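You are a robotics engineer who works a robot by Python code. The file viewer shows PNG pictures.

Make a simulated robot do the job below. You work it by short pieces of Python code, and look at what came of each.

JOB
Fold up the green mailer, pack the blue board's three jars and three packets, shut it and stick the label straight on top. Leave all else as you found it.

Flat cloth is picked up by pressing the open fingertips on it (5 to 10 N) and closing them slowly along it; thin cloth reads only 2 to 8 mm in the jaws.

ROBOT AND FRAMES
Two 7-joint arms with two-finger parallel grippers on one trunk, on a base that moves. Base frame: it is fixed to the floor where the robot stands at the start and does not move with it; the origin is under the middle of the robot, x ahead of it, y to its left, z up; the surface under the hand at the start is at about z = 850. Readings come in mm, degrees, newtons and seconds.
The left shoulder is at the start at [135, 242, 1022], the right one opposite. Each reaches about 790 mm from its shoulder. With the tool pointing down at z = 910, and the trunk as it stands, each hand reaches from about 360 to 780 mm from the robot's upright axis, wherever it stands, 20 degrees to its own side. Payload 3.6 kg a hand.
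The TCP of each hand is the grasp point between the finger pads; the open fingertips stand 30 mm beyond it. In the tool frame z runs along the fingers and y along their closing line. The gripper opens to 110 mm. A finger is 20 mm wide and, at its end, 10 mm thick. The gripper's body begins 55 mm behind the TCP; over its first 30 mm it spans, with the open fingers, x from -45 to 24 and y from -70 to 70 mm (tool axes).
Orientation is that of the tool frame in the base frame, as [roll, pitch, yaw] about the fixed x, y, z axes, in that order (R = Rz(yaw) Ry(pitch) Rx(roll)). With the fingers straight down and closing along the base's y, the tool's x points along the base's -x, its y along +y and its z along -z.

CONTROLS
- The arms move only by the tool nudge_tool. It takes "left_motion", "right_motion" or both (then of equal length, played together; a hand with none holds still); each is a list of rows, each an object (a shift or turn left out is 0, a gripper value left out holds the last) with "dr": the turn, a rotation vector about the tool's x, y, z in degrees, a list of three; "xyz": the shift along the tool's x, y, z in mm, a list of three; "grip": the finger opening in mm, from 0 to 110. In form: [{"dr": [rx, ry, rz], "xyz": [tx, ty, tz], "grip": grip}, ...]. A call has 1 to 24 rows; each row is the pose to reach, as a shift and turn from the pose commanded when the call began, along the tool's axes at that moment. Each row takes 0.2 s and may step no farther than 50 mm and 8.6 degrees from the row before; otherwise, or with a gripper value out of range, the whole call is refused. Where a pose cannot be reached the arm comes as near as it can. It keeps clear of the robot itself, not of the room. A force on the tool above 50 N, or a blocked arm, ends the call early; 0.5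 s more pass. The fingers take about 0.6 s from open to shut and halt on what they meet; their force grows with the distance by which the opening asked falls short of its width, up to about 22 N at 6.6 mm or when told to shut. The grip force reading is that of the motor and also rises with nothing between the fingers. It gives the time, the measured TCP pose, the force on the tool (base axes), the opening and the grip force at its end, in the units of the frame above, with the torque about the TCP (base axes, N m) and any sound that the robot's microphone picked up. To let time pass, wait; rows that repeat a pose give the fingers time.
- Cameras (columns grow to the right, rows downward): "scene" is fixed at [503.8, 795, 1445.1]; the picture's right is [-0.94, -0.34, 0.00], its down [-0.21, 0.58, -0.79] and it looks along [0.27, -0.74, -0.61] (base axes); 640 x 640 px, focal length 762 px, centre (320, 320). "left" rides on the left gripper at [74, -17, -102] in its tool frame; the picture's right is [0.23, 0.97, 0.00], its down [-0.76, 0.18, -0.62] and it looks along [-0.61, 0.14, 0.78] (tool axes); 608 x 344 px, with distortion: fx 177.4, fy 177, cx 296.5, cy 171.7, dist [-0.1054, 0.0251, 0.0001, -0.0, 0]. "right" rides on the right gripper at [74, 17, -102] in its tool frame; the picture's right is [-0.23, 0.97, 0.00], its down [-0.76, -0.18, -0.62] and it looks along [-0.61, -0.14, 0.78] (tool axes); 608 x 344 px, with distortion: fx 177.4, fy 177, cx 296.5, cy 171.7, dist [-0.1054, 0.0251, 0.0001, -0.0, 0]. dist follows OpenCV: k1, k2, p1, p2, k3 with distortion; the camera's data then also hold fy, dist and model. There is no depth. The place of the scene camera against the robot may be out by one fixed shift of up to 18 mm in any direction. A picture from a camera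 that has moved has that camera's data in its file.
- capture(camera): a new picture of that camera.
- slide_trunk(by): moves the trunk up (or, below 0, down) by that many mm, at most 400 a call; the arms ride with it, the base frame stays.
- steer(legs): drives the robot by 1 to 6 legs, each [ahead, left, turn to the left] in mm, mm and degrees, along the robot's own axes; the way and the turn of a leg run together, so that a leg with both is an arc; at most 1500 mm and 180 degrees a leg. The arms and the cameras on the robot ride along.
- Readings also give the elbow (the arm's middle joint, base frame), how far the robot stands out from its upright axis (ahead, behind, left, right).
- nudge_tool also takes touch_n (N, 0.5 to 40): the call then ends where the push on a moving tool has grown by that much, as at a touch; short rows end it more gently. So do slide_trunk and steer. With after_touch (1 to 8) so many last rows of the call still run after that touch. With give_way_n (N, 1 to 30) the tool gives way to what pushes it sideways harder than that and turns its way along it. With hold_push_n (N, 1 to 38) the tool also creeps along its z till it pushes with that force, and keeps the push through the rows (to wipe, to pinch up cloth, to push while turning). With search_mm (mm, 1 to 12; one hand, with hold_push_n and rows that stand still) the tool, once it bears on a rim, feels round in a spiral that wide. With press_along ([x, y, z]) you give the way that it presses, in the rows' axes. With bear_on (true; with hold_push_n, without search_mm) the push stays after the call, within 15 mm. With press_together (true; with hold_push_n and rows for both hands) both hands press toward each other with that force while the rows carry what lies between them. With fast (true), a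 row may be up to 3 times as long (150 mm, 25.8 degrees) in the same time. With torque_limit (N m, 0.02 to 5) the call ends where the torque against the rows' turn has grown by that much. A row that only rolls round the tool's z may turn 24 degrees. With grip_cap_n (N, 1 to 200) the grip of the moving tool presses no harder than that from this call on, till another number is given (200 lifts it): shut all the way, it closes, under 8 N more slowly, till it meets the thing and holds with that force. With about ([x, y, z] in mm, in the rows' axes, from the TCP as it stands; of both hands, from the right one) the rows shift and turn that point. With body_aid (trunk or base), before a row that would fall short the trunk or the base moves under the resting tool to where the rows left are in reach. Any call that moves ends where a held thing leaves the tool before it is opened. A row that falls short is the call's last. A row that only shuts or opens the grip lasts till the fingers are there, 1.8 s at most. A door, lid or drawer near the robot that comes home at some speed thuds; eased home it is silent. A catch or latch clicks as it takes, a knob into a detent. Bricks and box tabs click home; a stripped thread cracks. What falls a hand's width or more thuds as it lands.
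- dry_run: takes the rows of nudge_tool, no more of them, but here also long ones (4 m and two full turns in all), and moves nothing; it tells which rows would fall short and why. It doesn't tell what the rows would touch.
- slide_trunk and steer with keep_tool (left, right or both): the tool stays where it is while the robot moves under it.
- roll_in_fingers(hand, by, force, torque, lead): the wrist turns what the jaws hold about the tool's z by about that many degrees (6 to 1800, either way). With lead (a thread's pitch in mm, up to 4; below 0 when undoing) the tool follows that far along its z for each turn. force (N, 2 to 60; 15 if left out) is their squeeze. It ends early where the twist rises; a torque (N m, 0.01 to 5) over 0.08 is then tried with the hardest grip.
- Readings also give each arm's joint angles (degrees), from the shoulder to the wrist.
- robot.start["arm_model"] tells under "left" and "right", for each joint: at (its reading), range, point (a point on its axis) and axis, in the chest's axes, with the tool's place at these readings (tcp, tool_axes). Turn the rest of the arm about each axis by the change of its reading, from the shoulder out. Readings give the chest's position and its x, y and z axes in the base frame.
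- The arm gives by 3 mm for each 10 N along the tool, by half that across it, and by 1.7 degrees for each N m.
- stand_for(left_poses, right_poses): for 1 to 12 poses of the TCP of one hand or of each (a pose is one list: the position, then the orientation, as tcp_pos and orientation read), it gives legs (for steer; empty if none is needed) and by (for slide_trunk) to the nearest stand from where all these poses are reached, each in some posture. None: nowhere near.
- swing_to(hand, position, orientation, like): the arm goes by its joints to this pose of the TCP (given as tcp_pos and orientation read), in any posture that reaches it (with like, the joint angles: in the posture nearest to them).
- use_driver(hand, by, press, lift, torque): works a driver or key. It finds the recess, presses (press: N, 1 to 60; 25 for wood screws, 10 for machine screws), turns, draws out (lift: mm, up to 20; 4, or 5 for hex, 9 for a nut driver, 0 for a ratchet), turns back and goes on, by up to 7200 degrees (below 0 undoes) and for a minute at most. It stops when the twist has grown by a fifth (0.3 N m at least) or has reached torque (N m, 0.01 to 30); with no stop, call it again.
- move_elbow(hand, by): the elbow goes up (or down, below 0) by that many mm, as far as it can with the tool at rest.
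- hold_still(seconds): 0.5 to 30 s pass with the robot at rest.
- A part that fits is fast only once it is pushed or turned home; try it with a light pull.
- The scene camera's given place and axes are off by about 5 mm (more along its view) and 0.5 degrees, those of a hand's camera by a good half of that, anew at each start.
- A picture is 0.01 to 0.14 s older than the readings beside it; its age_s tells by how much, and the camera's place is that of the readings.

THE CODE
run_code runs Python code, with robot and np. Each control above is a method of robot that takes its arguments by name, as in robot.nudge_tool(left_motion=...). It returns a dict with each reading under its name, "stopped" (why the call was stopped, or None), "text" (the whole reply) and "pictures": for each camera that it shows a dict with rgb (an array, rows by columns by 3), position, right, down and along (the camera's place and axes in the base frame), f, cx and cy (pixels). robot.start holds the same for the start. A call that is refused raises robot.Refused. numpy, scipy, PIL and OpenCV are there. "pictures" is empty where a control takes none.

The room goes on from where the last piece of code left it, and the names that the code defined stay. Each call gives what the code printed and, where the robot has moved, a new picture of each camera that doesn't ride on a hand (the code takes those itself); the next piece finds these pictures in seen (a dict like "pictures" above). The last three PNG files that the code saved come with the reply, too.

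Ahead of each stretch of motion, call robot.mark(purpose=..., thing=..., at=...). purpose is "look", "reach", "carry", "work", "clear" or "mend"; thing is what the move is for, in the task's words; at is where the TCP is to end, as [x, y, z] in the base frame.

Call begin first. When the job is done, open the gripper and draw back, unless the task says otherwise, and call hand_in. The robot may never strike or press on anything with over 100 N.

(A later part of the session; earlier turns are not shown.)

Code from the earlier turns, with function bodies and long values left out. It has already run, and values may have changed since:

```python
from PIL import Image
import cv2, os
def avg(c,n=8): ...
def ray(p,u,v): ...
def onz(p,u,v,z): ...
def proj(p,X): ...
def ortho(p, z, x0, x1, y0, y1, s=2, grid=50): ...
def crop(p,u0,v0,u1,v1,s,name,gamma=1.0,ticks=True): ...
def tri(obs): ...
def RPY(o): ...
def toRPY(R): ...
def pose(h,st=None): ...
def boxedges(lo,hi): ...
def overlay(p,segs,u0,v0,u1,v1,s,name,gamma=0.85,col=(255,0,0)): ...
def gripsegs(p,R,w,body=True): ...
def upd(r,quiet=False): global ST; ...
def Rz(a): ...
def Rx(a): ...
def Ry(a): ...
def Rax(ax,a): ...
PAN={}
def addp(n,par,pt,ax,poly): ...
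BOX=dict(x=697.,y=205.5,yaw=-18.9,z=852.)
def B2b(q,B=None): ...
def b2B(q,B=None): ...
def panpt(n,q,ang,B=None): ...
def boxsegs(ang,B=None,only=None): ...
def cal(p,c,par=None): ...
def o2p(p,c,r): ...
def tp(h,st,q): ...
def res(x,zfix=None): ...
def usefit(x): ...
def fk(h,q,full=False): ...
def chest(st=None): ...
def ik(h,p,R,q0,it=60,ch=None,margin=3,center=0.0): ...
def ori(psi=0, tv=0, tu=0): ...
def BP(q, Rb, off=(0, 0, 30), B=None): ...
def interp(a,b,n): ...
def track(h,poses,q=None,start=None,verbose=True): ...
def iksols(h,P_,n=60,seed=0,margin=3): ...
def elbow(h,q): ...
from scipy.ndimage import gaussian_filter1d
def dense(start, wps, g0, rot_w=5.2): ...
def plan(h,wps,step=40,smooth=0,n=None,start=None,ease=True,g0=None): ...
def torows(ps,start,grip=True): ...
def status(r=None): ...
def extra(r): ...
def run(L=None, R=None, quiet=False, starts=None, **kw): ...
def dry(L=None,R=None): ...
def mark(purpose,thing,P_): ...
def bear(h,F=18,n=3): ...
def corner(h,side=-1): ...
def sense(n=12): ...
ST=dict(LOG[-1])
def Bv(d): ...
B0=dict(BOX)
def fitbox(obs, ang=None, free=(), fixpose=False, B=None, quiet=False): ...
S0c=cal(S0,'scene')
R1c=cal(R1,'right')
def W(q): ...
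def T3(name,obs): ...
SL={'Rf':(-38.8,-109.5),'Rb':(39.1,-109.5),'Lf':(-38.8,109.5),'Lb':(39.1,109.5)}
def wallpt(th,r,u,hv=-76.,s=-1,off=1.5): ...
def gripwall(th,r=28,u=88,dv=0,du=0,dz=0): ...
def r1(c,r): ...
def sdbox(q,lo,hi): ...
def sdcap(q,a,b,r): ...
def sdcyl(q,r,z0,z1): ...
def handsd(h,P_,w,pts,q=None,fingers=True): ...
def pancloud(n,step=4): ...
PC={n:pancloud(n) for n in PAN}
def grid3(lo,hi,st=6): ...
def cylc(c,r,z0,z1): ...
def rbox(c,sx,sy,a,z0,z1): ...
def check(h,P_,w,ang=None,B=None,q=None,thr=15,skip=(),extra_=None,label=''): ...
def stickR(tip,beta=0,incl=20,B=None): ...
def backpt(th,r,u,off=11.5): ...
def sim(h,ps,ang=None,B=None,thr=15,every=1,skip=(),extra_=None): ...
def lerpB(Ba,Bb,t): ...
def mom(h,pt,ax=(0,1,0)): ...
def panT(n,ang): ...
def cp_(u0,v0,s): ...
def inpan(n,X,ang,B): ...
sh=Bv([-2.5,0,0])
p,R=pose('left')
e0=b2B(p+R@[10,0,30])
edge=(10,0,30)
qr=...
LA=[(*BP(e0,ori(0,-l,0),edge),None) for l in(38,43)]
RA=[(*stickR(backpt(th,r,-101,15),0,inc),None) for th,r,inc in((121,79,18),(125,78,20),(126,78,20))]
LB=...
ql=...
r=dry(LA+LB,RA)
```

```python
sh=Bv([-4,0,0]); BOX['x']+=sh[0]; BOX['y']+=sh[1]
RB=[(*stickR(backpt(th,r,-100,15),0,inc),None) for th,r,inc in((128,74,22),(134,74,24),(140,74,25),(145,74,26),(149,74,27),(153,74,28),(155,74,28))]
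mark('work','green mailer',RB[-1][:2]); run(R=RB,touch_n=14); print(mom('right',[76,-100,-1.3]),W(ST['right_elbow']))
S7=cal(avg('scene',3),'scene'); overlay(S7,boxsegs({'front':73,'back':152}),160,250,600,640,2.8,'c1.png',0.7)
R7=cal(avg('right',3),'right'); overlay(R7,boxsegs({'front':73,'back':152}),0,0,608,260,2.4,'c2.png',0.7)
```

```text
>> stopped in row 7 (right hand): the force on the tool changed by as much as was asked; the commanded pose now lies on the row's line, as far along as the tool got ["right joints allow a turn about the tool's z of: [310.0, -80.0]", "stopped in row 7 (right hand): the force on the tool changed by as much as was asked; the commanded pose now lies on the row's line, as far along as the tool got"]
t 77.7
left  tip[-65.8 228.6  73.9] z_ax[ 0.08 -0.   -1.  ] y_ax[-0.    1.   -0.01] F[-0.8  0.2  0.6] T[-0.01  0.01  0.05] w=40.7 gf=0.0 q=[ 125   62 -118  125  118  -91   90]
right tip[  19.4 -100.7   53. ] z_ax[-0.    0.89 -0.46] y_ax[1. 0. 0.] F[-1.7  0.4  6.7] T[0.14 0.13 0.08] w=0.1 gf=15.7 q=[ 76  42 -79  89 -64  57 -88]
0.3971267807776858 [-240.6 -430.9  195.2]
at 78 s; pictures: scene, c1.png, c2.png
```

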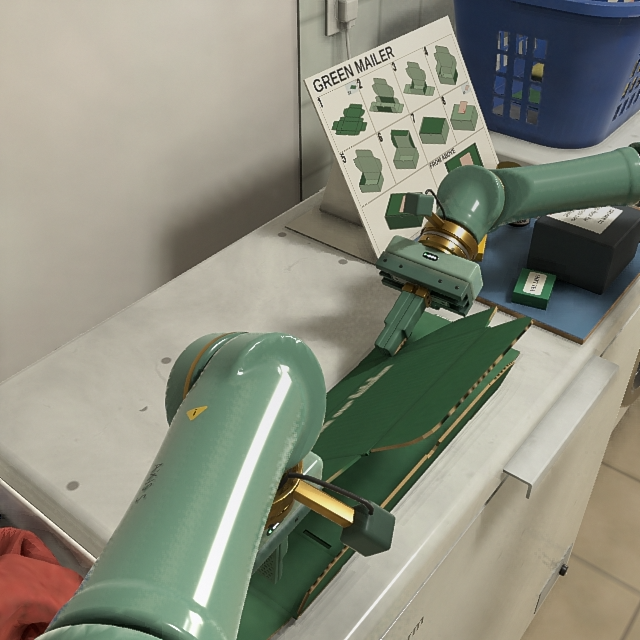

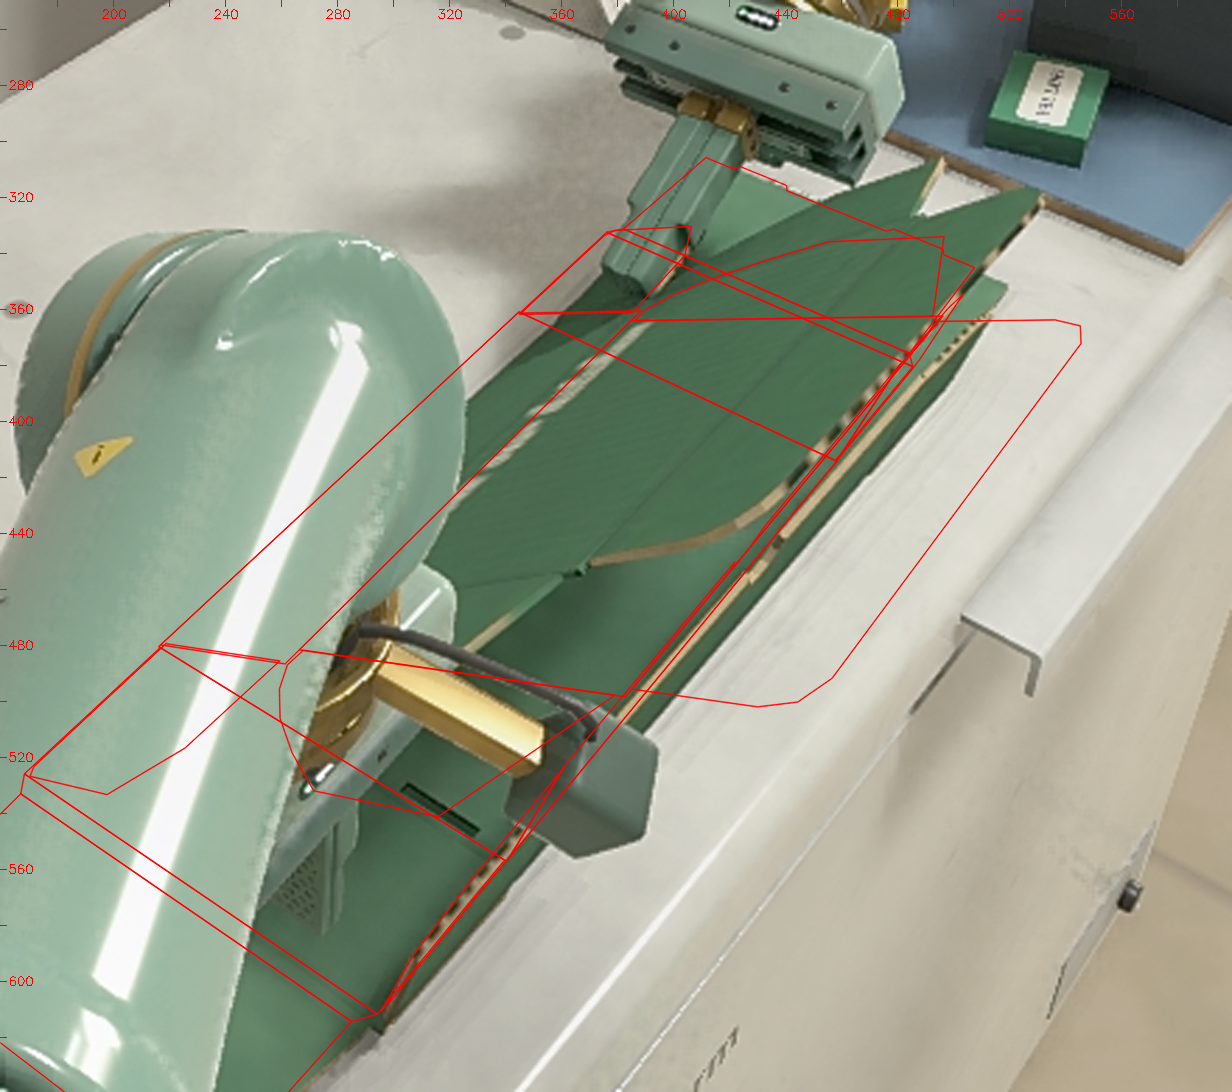

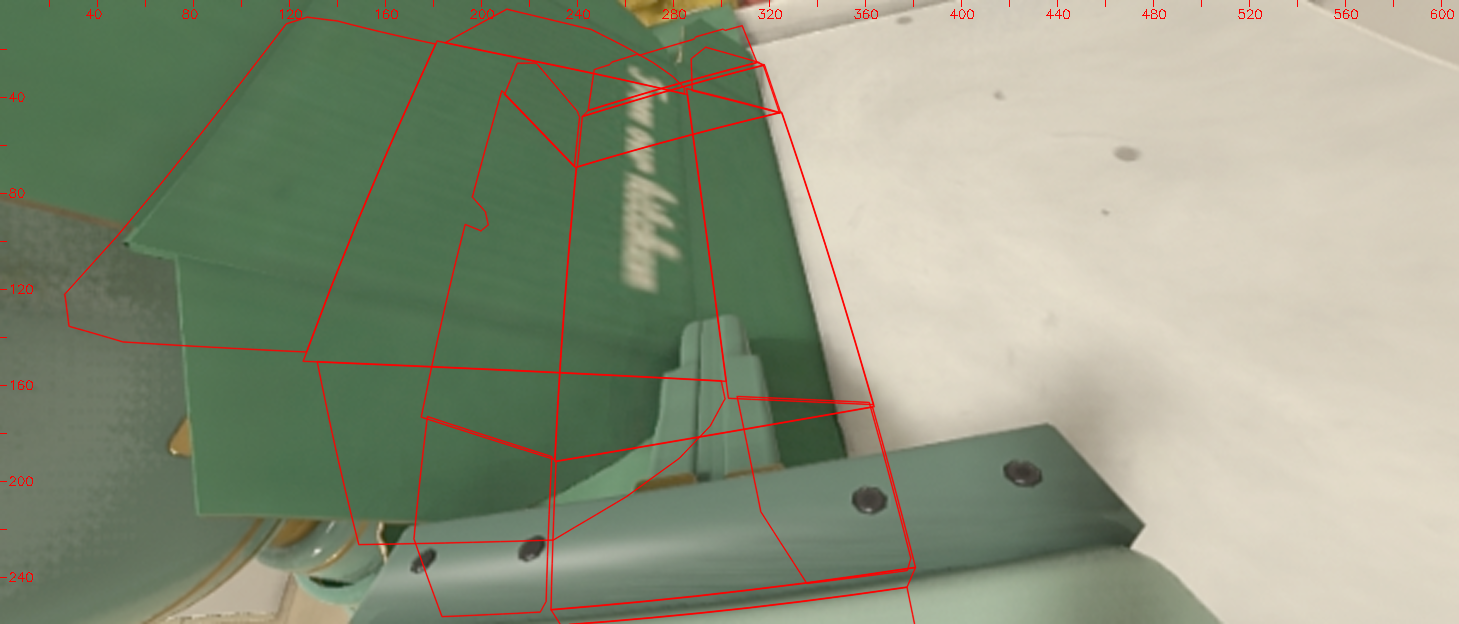

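```python
a=cp_(0,0,2.4); b=cp_(160,250,2.8)
obs=[(S7,'base',SL['Lf'],b(440,810)),(S7,'inR',(-68,-257),b(1008,286)),(S7,'outL',(-75,184.7),b(378,1032)),(S7,'lid',(286,105),b(580,571)),(S7,'wingR',(258.8,-163.6),b(940,159)),(R7,'lid',(286,-105),a(126,242)),(R7,'wingR',(258.8,-163.6),a(198,514))]
Bt,A3=fitbox(obs,dict(front=73,back=138),free=('back','lid'))
BOX.update(Bt); print('W of blank',W([Bt['x'],Bt['y'],Bt['z']]),Bt['yaw']-B0['yaw']); status()
p,R=pose('right'); t=b2B(p+30*R[:,2]); r0=np.hypot(t[0]-76,t[2]+1.3); a0=np.degrees(np.arctan2(t[2]+1.3,t[0]-76)); print(r0,a0)
RC=[(*stickR([76+r_*np.cos(np.radians(an)),t[1],-1.3+r_*np.sin(np.radians(an))],0,inc),None) for an,r_,inc in((a0-6,r0,26),(a0-18,r0-1,23),(a0-33,r0-2,20),(a0-48,r0-3,18),(a0-62,r0-3,17),(a0-72,r0-3,17))]
mark('clear','green mailer',RC[-1][:2]); run(R=RC)
S7=cal(avg('scene',3),'scene'); overlay(S7,boxsegs({'front':73,'back':75}),100,60,600,640,2,'c1.png',0.7)
R7=cal(avg('right',3),'right'); overlay(R7,boxsegs({'front':73,'back':75}),0,0,608,260,2.4,'c2.png',0.7)
```

```text
{'x': 645.5, 'y': 275.5, 'yaw': -18.9, 'z': 852.6} {'back': 137.4, 'lid': -0.4} res [ 2.2 -0.1  7.4  2.1  2.1  0.8 -6.2 -2.9  1.7 -2.3  6.9  0.3  0.3 -0.3]
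W of blank [-70.9  47.4   0. ] -0.09571286199959061
left  tip[-61.6 227.7  73.9] z_ax[ 0.08 -0.   -1.  ] y_ax[-0.05  1.   -0.01] F[-0.8  0.2  0.6] T[-0.01  0.01  0.05] w=40.7 gf=0.0 q=[ 125   62 -118  125  118  -91   90]
right tip[ 38.6 -97.2  53. ] z_ax[-0.04  0.89 -0.46] y_ax[1.   0.05 0.  ] F[-1.7  0.4  6.7] T[0.13 0.14 0.08] w=0.1 gf=15.7 q=[ 76  42 -79  89 -64  57 -88]
65.9052704124049 124.53367266039241
  >> None ["right joints allow a turn about the tool's z of: [320.0, -60.0]"]
t 79.3
left  tip[-63.3 227.1  73.9] z_ax[ 0.08 -0.   -1.  ] y_ax[-0.05  1.   -0.01] F[-0.  -0.2 -0.5] T[-0.02  0.   -0.05] w=40.7 gf=0.1 q=[ 125   62 -118  125  118  -91   90]
right tip[111.4 -95.7  51.6] z_ax[-0.01  0.96 -0.29] y_ax[ 1.    0.01 -0.  ] F[-5.4  0.1 13.1] T[0.34 0.19 0.13] w=0.1 gf=16.2 q=[  73   30  -72   61  -57   71 -109]
at 79 s; pictures: scene, c1.png, c2.png
```

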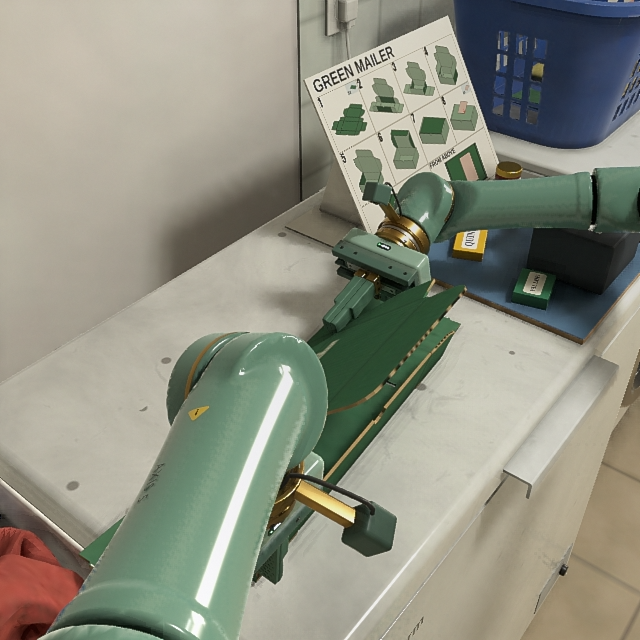

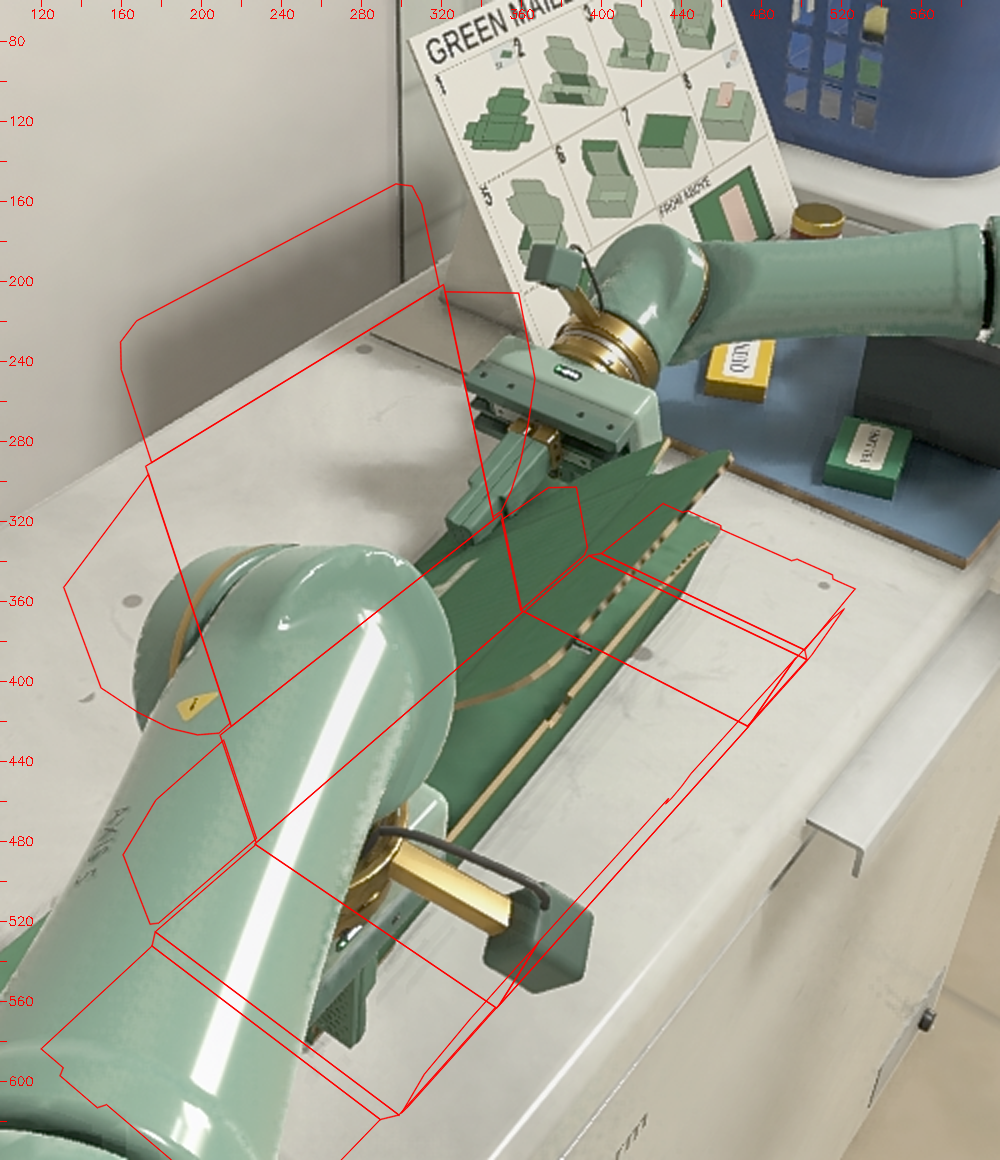

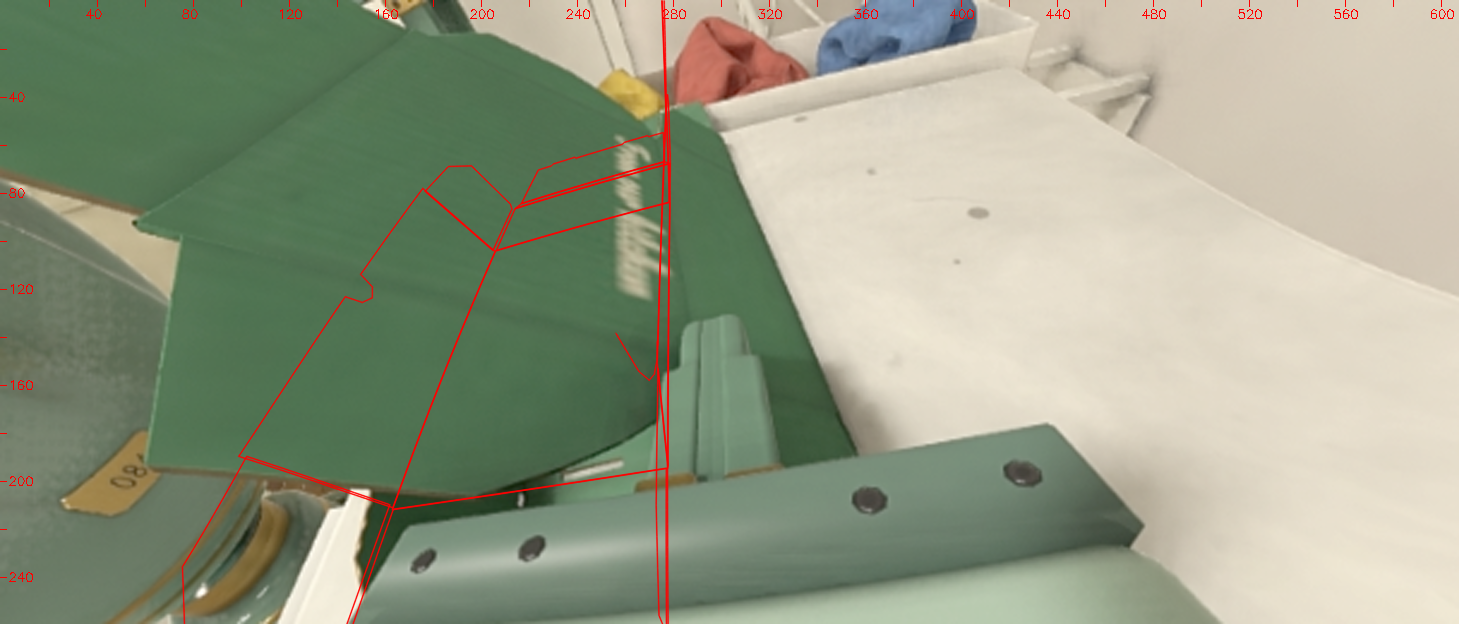

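```python
S7=cal(avg('scene',5),'scene'); L7=cal(avg('left',4),'left')
crop(S7,290,260,490,480,5,'c1.png',0.7); crop(L7,0,0,608,260,2.4,'c2.png',0.7)
```

```text
at 79 s; pictures: c1.png, c2.png
```

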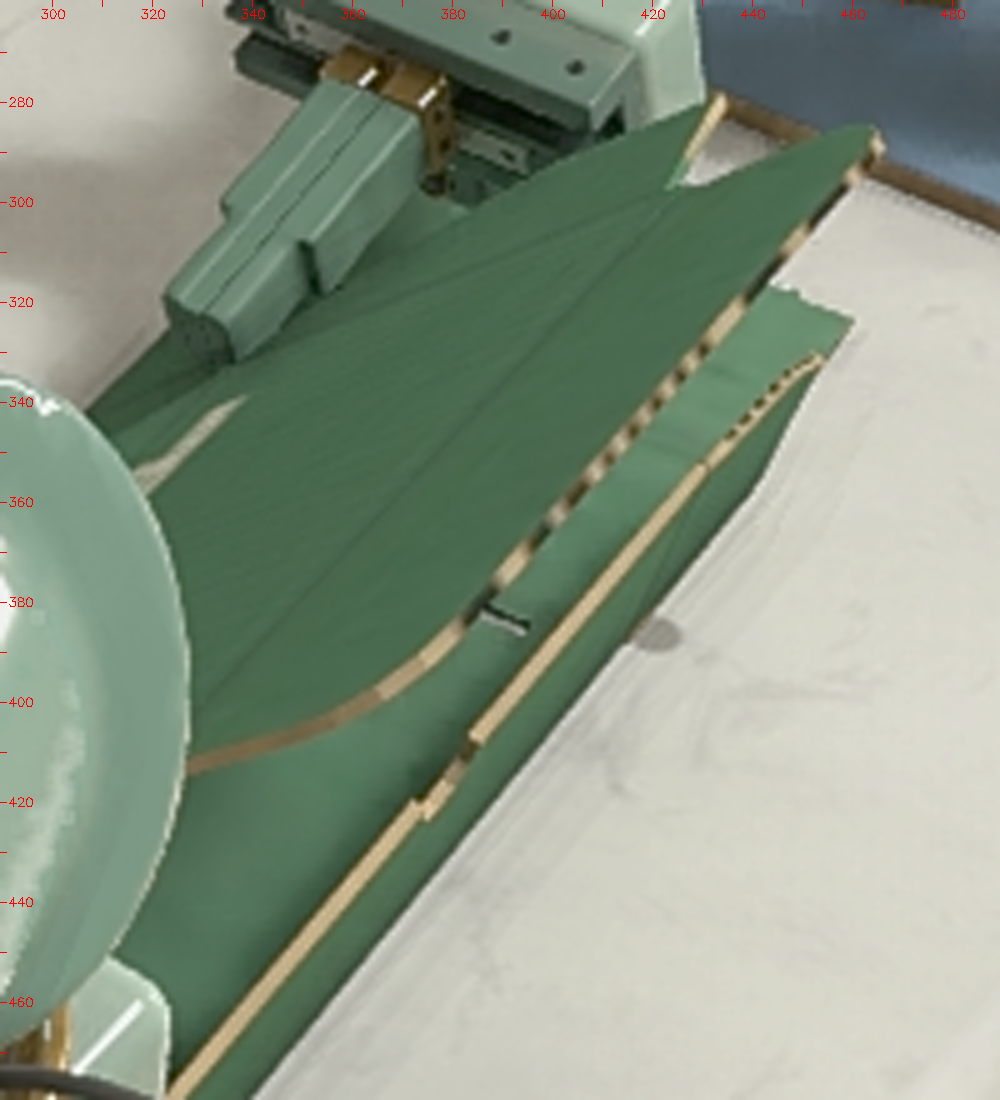

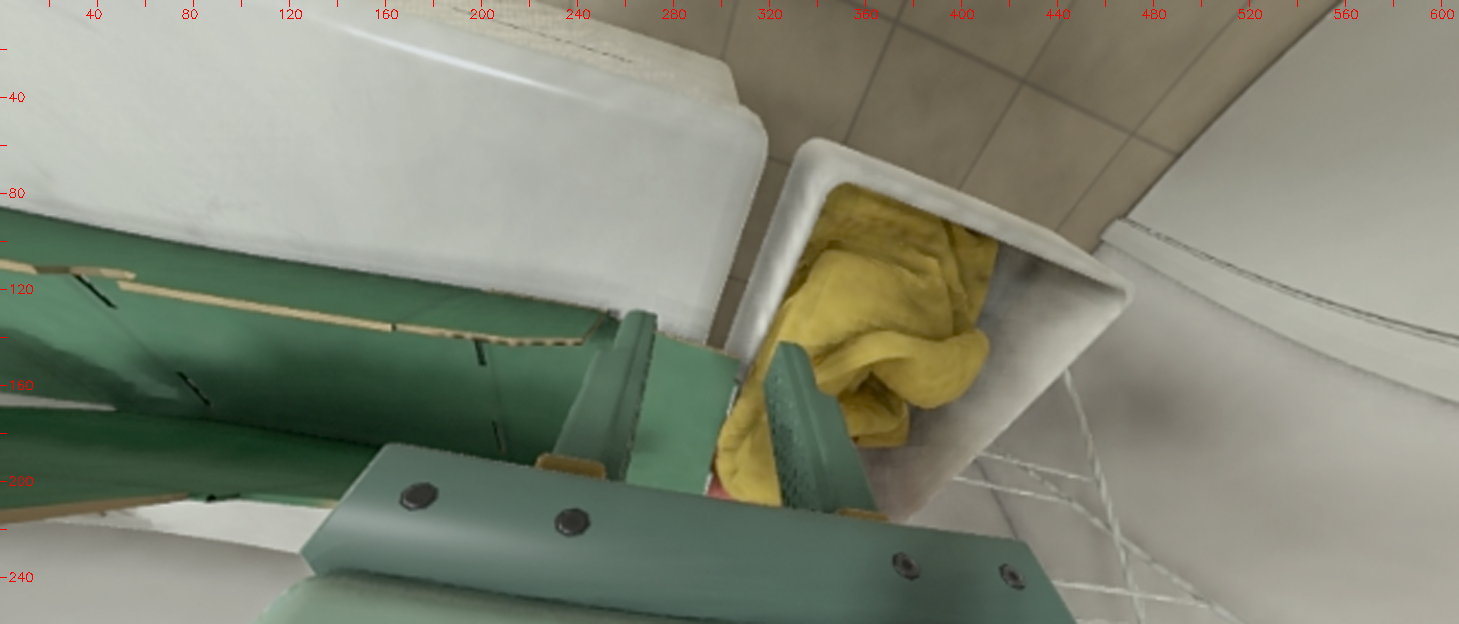

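```python
a=cp_(0,0,2.4); b=cp_(290,260,5)
obs=[(S7,'inR',(-68,-257),b(854,320)),(S7,'front',(-142.2,-112.8),b(703,468)),(S7,'front',(-142.2,-10),b(477,740)),(S7,'front',(-142.2,10),b(418,803)),(S7,'wingR',(258.8,-163.6),b(723,97)),(L7,'inL',(-68,257),a(738,358)),(L7,'front',(-142.2,112.8),a(393,327)),(L7,'base',SL['Rb'],a(193,388)),(L7,'base',SL['Lb'],a(497,436)),(L7,'base',SL['Rf'],a(95,291))]
Bg=dict(BOX); sh=Bv([70,0,0]); Bg['x']+=sh[0]; Bg['y']+=sh[1]
Bt,A3=fitbox(obs,dict(front=73,back=138,outL=5),free=('back','front','outL'),B=Bg)
BOX.update(Bt); print('W of blank',W([Bt['x'],Bt['y'],Bt['z']]),Bt['yaw']-B0['yaw']); status()
p,R=pose('right'); t=b2B(p+30*R[:,2]); r0=np.hypot(t[0]-76,t[2]+1.3); a0=np.degrees(np.arctan2(t[2]+1.3,t[0]-76)); print(r0,a0)
RC=[(*stickR([76+r_*np.cos(np.radians(an)),t[1],-1.3+r_*np.sin(np.radians(an))],-4,inc),None) for an,r_,inc in((a0-8,r0+3,17),(a0-22,r0+8,17),(a0-38,r0+12,17),(a0-54,r0+14,17),(a0-66,r0+15,17))]
for w in RC[2:]:
    q,e=ik('right',*w[:2],ST['right_joint angles']); check('right',w,0,{'front':73,'back':76},None,q,thr=20,label=f'{W(w[0])} e={e:.0f}')
r=dry(R=RC)
```

```text
{'x': 713.3, 'y': 255.5, 'yaw': -13.7, 'z': 852.6} {'back': 139.4, 'front': 75.2, 'outL': 4.8} res [-0.1 -0.5  0.6 -0.6 -1.3  0.5  0.3 -0.1 -2.7  0.7 -1.  -0.1  0.9 -0.2  0.6  0.6  0.4  0.1 -3.2 -2.6]
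W of blank [-0.4 50.3  0. ] 5.085651789320673
left  tip[-113.1  235.2   73.9] z_ax[ 0.08 -0.01 -1.  ] y_ax[ 0.04  1.   -0.01] F[-0.  -0.2 -0.5] T[-0.02  0.   -0.05] w=40.7 gf=0.1 q=[ 125   62 -118  125  118  -91   90]
right tip[  31.7 -102.1   51.6] z_ax[ 0.08  0.95 -0.29] y_ax[ 1.   -0.08 -0.  ] F[-5.4  0.5 13.1] T[0.35 0.16 0.13] w=0.1 gf=16.2 q=[  73   30  -72   61  -57   71 -109]
68.96140079559618 129.93873666414547
[ 82.2 -73.5  88.4] e=0 wingR/fing:9 back/fing:11 lid/fing:11 bearR/fing:13 wingR/body:17
[105.  -71.5  87.9] e=1 wingR/fing:-7 lid/fing:-2 back/fing:4 bearR/fing:9 wingR/brack:10 wingR/body:16
[121.7 -70.   82.9] e=17 wingR/fing:-4 lid/fing:5 back/fing:10 bearR/fing:11 wingR/brack:11 wingR/body:15 card/flange:18
DRY: right hand would fall short: row 5 (row 5: the arm is stretched; short by 18.0 mm and 0.0 degrees; the last pose is in reach with the trunk moved by -150.0 mm; with body_aid the robot looks for a place from which the rows are in reach)
at 79 s; pictures: scene
```

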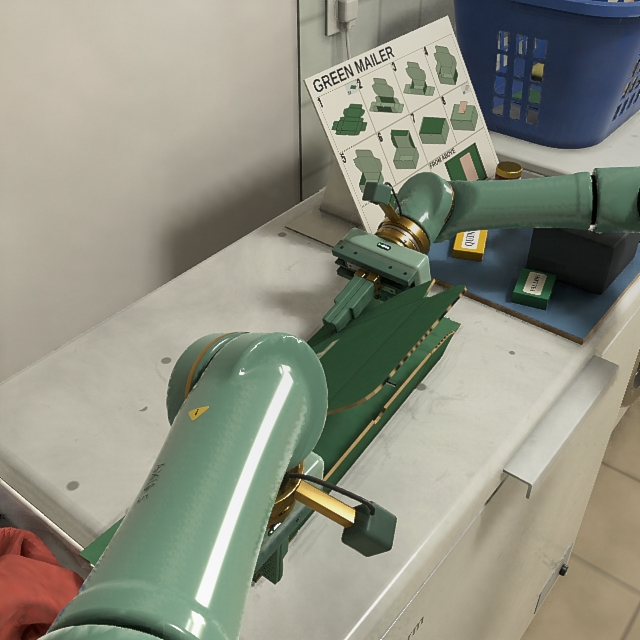

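```python
def Wv(d): return Rz(B0['yaw'])@np.array(d,float)
p,R=pose('right'); sh=Wv([-42,-18,0])
RD_=[(p+sh*t+[0,0,-1.5],R,None) for t in(0.25,0.65,1.0)]
Bp=dict(BOX); Bp['x']+=sh[0]*0.85; Bp['y']+=sh[1]*0.85; Bp['yaw']-=3
t=b2B(RD_[-1][0]+30*R[:,2],Bp); print(t)
RC=[(*stickR([76+r_*np.cos(np.radians(an)),t[1],-1.3+r_*np.sin(np.radians(an))],-3,inc,Bp),None) for an,r_,inc in((a0-6,r0+4,17),(a0-20,r0+10,17),(a0-36,r0+14,17),(a0-52,r0+16,17),(a0-66,r0+17,17))]
r=dry(R=RD_+RC)
if 'every row' in r['text']:
    mark('mend','green mailer',RC[-1][:2]); BOX.update(Bp); run(R=RD_+RC)
    S7=cal(avg('scene',3),'scene'); overlay(S7,boxsegs({'front':75,'back':75}),100,60,600,640,2,'c1.png',0.7)
    R7=cal(avg('right',3),'right'); overlay(R7,boxsegs({'front':75,'back':75}),0,0,608,260,2.4,'c2.png',0.7)
    L7=cal(avg('left',3),'left'); overlay(L7,boxsegs({'front':75,'back':75}),0,0,608,260,2.4,'c3.png',0.7)
```

```text
[  30.63 -102.72   50.07]
DRY: every row is in reach
  >> None ["right joints allow a turn about the tool's z of: [310.0, -60.0]"]
t 81.4
left  tip[-87.6 242.7  72.4] z_ax[ 0.08 -0.   -1.  ] y_ax[-0.01  1.   -0.01] F[-0.2  0.2 -0.7] T[ 0.03 -0.03  0.  ] w=40.7 gf=0.1 q=[ 125   62 -118  125  118  -91   90]
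right tip[ 117.7 -103.8   68.6] z_ax[ 0.06  0.95 -0.3 ] y_ax[ 1.   -0.06  0.  ] F[ 0.2 -0.1  0. ] T[-0.    0.01  0.02] w=0.1 gf=15.1 q=[  78   24  -72   45  -59   80 -115]
at 81 s; pictures: scene, c1.png, c2.png, c3.png
```

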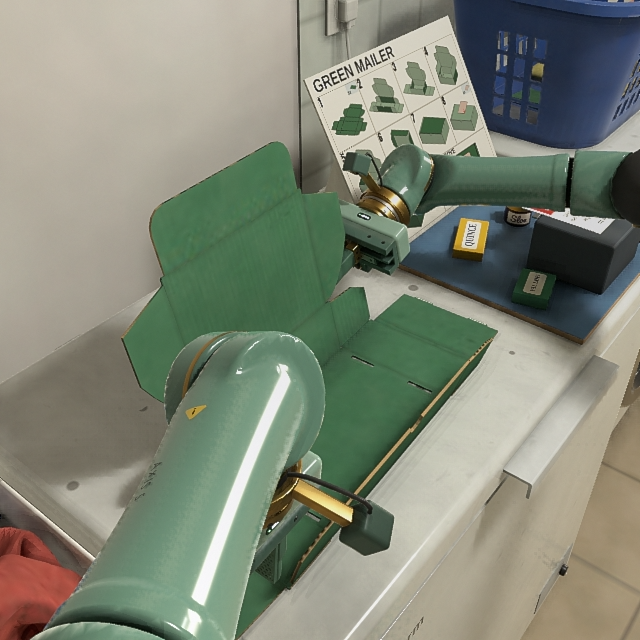

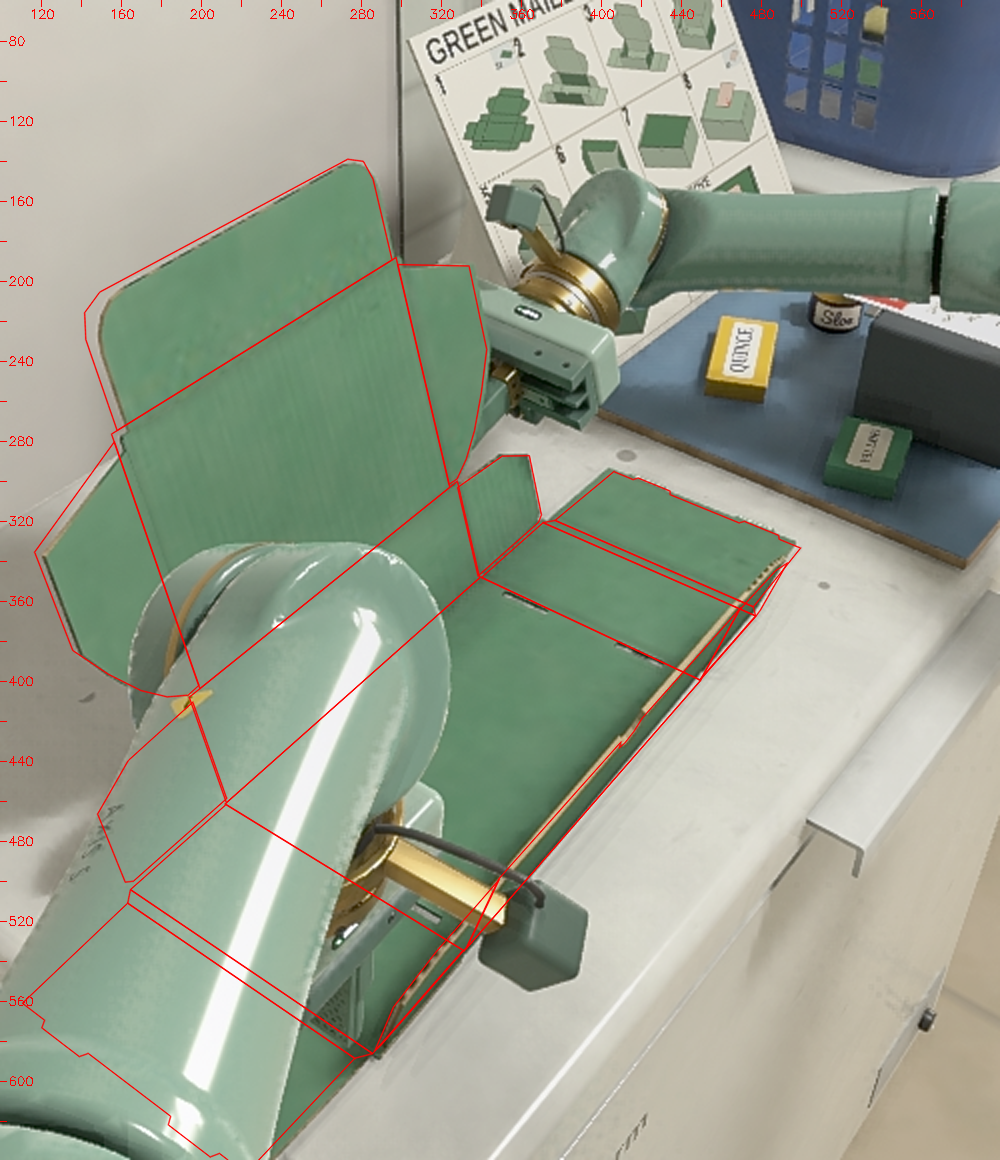

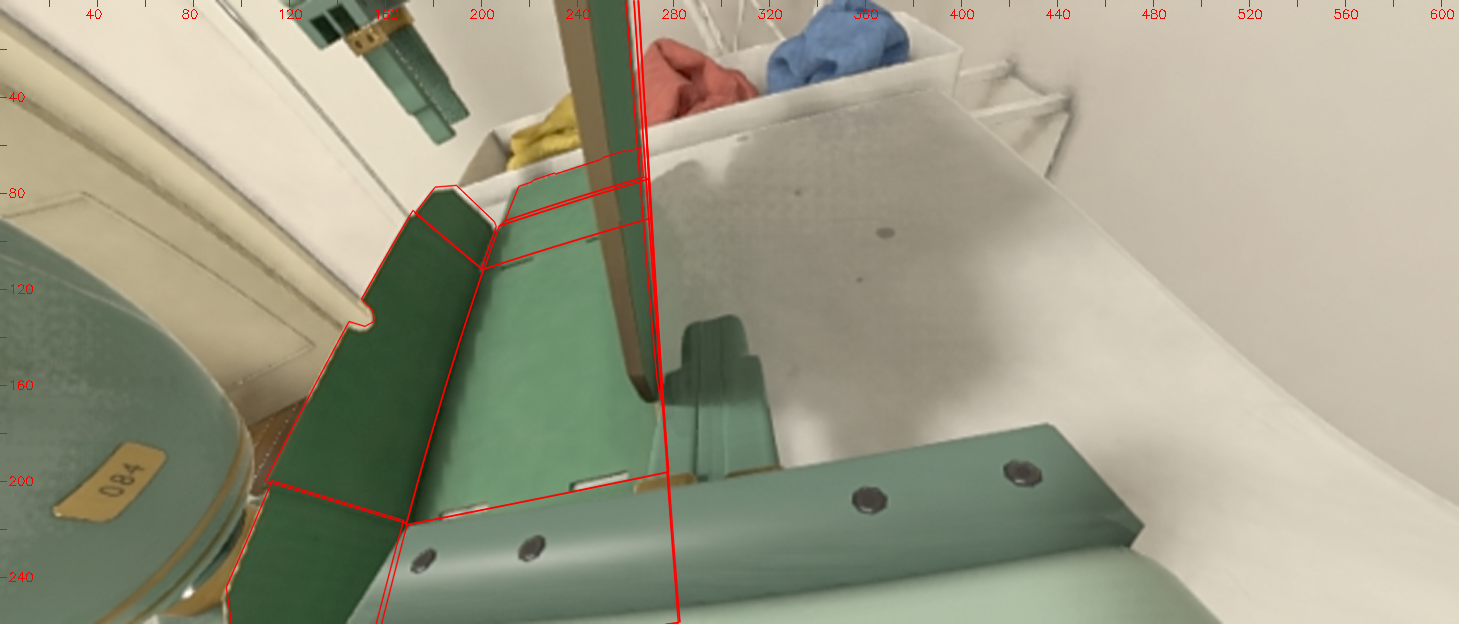

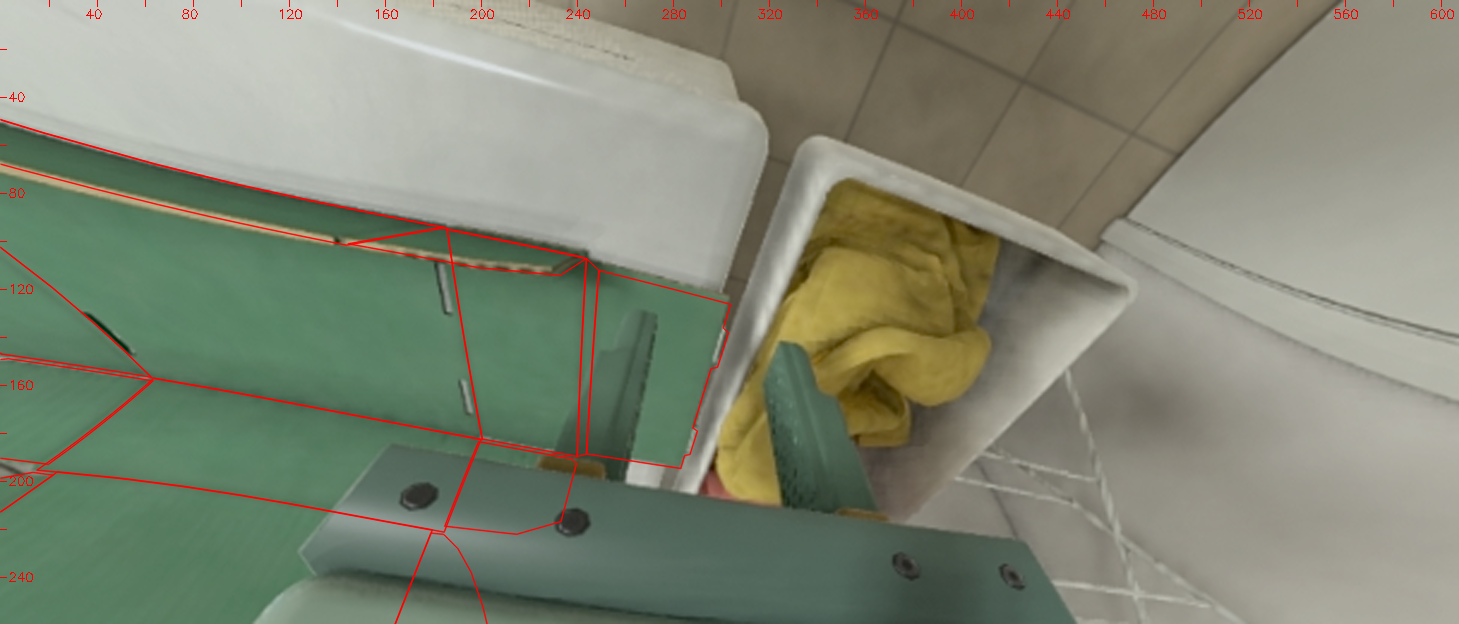

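```python
def orthoB(p,B,v0,v1,u0,u1,s=8,z=0,grid=10):
    vs=v1-np.arange(int((v1-v0)*s))/s; us=u1-np.arange(int((u1-u0)*s))/s
    Vv,Uu=np.meshgrid(vs,us,indexing='ij')
    uv=proj(p,B2b(np.stack([Vv,Uu,np.full_like(Vv,z)],-1),B)).astype(np.float32)
    o=np.ascontiguousarray(cv2.remap(p['rgb'],uv[...,0],uv[...,1],cv2.INTER_CUBIC))
    for u in range(int(np.ceil(u0/grid)*grid),int(u1)+1,grid):
        c=int((u1-u)*s); cv2.line(o,(c,0),(c,8),(255,0,0),1); cv2.putText(o,str(u),(c-12,20),0,0.4,(255,0,0),1)
    for v in range(int(np.ceil(v0/grid)*grid),int(v1)+1,grid):
        c=int((v1-v)*s); cv2.line(o,(0,c),(8,c),(255,0,0),1); cv2.putText(o,str(v),(10,c+4),0,0.4,(255,0,0),1)
    return o
o=orthoB(S0c,B0,-150,90,95,270,5.5); Image.fromarray(o).save('c1.png')
for nm,p in(('S0',S0c),('R1',R1c)):
  for sg in(1,-1):
    us=np.arange(100,268,0.5); vs=np.arange(-66,66,2.) if nm=='S0' or sg==1 else np.arange(-66,-20,2.)
    Vv,Uu=np.meshgrid(vs,us*sg,indexing='ij'); uv=proj(p,B2b(np.stack([Vv,Uu,0*Vv],-1),B0)).astype(np.float32)
    g=cv2.remap(p['rgb'][...,1].astype(np.float32),uv[...,0],uv[...,1],cv2.INTER_CUBIC); g=np.median(g,0); d=g-gaussian_filter1d(g,8)
    print(nm,sg,[(us[i],round(float(d[i]),1)) for i in range(2,len(us)-2) if d[i]<-0.8 and d[i]<=d[i-1] and d[i]<=d[i+1]])
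a=cp_(0,0,2.4); b=cp_(100,60,2)
obs=[(S7,'inR',(-68,-257),b(795,541)),(S7,'inR',(68,-257),b(610,469)),(S7,'base',SL['Rb'],b(527,600)),(S7,'wingL',(258.8,163.6),b(43,557)),(S7,'lid',(286,105),b(121,438)),(S7,'bearR',(123.7,-183.5),b(528,456)),(S7,'outL',(-75,184.7),b(378,1057)),
(L7,'inL',(-68,257),a(729,297)),(L7,'base',SL['Lf'],a(443,287)),(L7,'base',SL['Lb'],a(465,396)),(L7,'base',SL['Rb'],a(110,332)),(L7,'front',(-142.2,112.8),a(338,240)),(R7,'base',SL['Rb'],a(599,481))]
Bt,A3=fitbox(obs,dict(front=75,back=75),free=('back','front','lid')); BOX.update(Bt); ANG=A3; print('W of blank',W([Bt['x'],Bt['y'],Bt['z']]),Bt['yaw']-B0['yaw'])
```

```text
S0 1 [(np.float64(115.0), -8.4), (np.float64(184.0), -5.1), (np.float64(190.0), -4.7), (np.float64(257.0), -62.2), (np.float64(259.5), -14.2)]
S0 -1 [(np.float64(111.5), -3.5), (np.float64(113.0), -2.8), (np.float64(117.5), -4.9), (np.float64(185.5), -2.7), (np.float64(191.0), -2.4), (np.float64(192.0), -2.3), (np.float64(256.5), -16.1)]
R1 1 [(np.float64(105.0), -1.9), (np.float64(112.5), -8.5), (np.float64(126.5), -0.8), (np.float64(128.0), -0.9), (np.float64(129.5), -1.0), (np.float64(132.5), -1.1), (np.float64(134.0), -1.2), (np.float64(135.5), -1.4), (np.float64(136.5), -1.3), (np.float64(170.0), -0.8), (np.float64(184.0), -5.2), (np.float64(191.5), -3.1), (np.float64(256.0), -27.6)]
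R1 -1 [(np.float64(105.5), -15.1), (np.float64(113.0), -24.7), (np.float64(186.5), -2.4), (np.float64(192.0), -2.2), (np.float64(217.0), -1.0), (np.float64(218.5), -1.0), (np.float64(228.5), -0.9), (np.float64(229.5), -0.8), (np.float64(257.0), -12.9)]
{'x': 673.3, 'y': 251.0, 'yaw': -15.8, 'z': 852.6} {'back': 75.4, 'front': 76.2, 'lid': 0.6} res [ 1.3  1.3  0.4  0.3 -0.2  1.4  0.1 -0.5 -0.1  0.7  0.1 -0.7  0.4 -0.2 -0.6 -0.6  0.3  1.2  0.4  0.6  1.   1.  -1.1  0.1 -0.  -0.3]
W of blank [-36.7  33.2   0. ] 2.9732523724869484
at 81 s; pictures: c1.png
```

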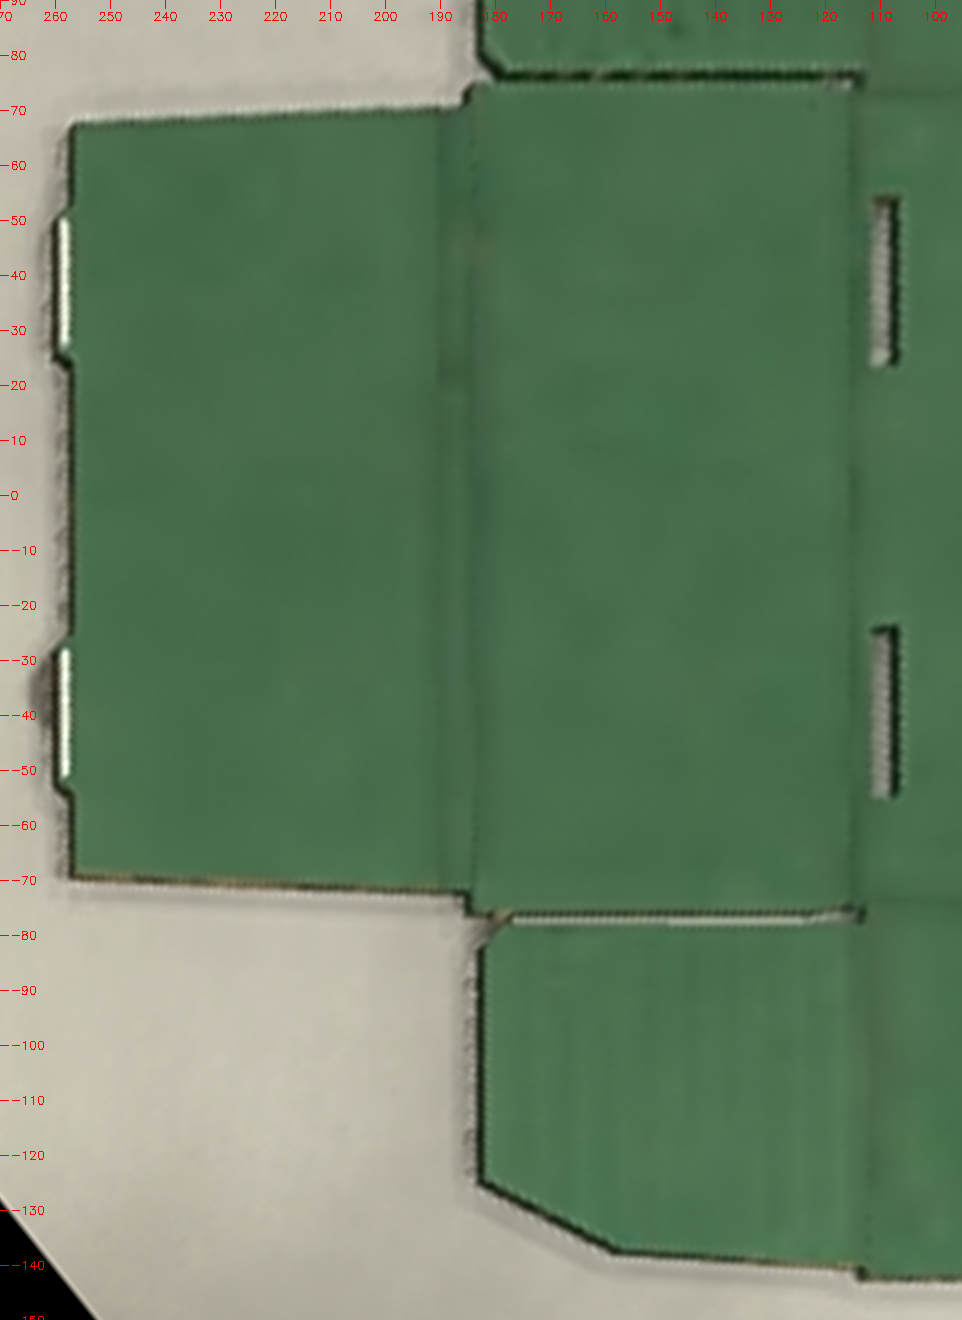

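```python
def setp(n,pt,poly): 
    PAN[n]['pt']=None if pt is None else np.array([*pt,-1.4]); PAN[n]['poly']=np.array([[*q,0.] for q in poly]); PC[n]=pancloud(n)
setp('base',None,[(-73.5,-115.7),(73.5,-115.7),(73.5,115.7),(-73.5,115.7)])
setp('front',(-73.5,0),[(-73.5,-113),(-142.2,-113),(-142.2,-10),(-134,-7),(-131,0),(-134,7),(-142.2,10),(-142.2,113),(-73.5,113)])
setp('back',(73.5,0),[(73.5,-113),(143.6,-113),(143.6,113),(73.5,113)])
setp('lid',(143.6,0),[(143.6,-105.3),(286,-105.3),(286,105.3),(143.6,105.3)])
setp('tuck',(286,0),[(286,-102),(328,-102),(341,-96),(347,-84),(347,84),(341,96),(328,102),(286,102)])
for s,n in((1,'L'),(-1,'R')):
    for e,k in((-1,'fear'),(1,'bear')): setp(k+n,(0,112.3*s),[(e*78,112.3*s),(e*78,178*s),(e*82,183*s),(e*124,183*s),(e*137.3,157.5*s),(e*140,112.3*s)])
    setp('out'+n,(0,115.7*s),[(-75.7,115.7*s),(-75.7,184.7*s),(75.7,184.7*s),(75.7,115.7*s)])
    setp('strip'+n,(0,184.7*s),[(-71,184.7*s),(-71,191.3*s),(71,191.3*s),(71,184.7*s)])
    setp('in'+n,(0,191.3*s),[(-71,191.3*s),(-68,257*s),(-53,257*s),(-51,260*s),(-27,260*s),(-25,257*s),(25,257*s),(27,260*s),(51,260*s),(53,257*s),(68,257*s),(71,191.3*s)])
    PAN['wing'+n]['pt']=np.array([0,105.3*s,-1.4])
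Bt,ANG=fitbox(obs,dict(front=75,back=75),free=('back','front')); BOX.update(Bt)
def earpt(n,phi,th,s=52,h=23,off=12.5):
    wall='back' if n[0]=='b' else 'front'; e=1 if n[0]=='b' else -1; sg=1 if n[-1]=='L' else -1
    R_,t_=panT(n,{wall:th,n:phi}); return R_@np.array([e*(73.5+h),sg*(112.3+s),-1.4-off])+t_
HL=BP([0,55,3.4],ori(-90,0,20))
pL=plan('left',[(*BP([-55,190,92],ori(-35,-3,8)),55),(*BP([-3,65,75],ori(-85,0,18)),70),(*BP([0,55,12],ori(-90,0,20)),70)],smooth=22)
pR=plan('right',[stickR([120,-175,55],-2,30),stickR(earpt('bearR',-10,78),2,38)],smooth=12,n=len(pL))
sim('left',pL,ANG,thr=12,every=2,skip=('table','base')); sim('right',pR,ANG,thr=12,every=2); dry(pL,pR)
EB=[(0,80,2,38),(20,84,0,38),(45,86,-2,38),(70,84,-5,38),(95,80,-8,40),(120,74,-12,40),(140,70,-15,40),(152,68,-16,40)]
q=np.array(ST['right_joint angles'])
for ph,th,be,inc in EB:
    w=stickR(earpt('bearR',ph,th),be,inc); q,e=ik('right',*w,q,center=0.1); check('right',w,0,dict(front=76,back=th,bearR=ph),None,q,thr=14,label=f'{ph} {earpt("bearR",ph,th).round()} e={e:.0f}')
```

```text
{'x': 673.4, 'y': 251.2, 'yaw': -15.8, 'z': 852.6} {'back': 74.9, 'front': 73.1} res [ 1.   1.2  0.1  0.3 -0.4  1.5  0.2 -0.8 -0.3  0.2  1.8 -0.8  0.4 -0.  -0.5 -0.7  0.4  1.1  0.6  0.6  1.3  1.1 -1.6  0.1  0.1 -0.4]
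l0 e=0 
l2 e=0 
l4 e=0 
l6 e=0 
l8 e=0 
l10 e=0 
l12 e=0 
l13 e=0 
r0 e=0 wingR/fing:3 bearR/fing:11
r2 e=0 wingR/fing:11
r4 e=0 
r6 e=0 card/body:9
r8 e=0 card/body:8
r10 e=0 bearR/fing:9 card/body:10
r12 e=0 bearR/fing:1
r13 e=0 bearR/fing:0 table/fing:12
DRY: every row is in reach
0 [  90. -164.   19.] e=0 bearR/fing:-4 outR/fing:12
20 [  70. -165.   22.] e=0 bearR/fing:2
45 [  47. -158.   23.] e=0 bearR/fing:3
70 [  32. -142.   26.] e=0 bearR/fing:4
95 [  25. -120.   30.] e=0 bearR/fing:7
120 [ 31. -97.  35.] e=0 bearR/fing:6
140 [ 41. -81.  35.] e=0 bearR/fing:6
152 [ 49. -72.  33.] e=0 bearR/fing:6 wingR/body:13
at 81 s; pictures: scene
```

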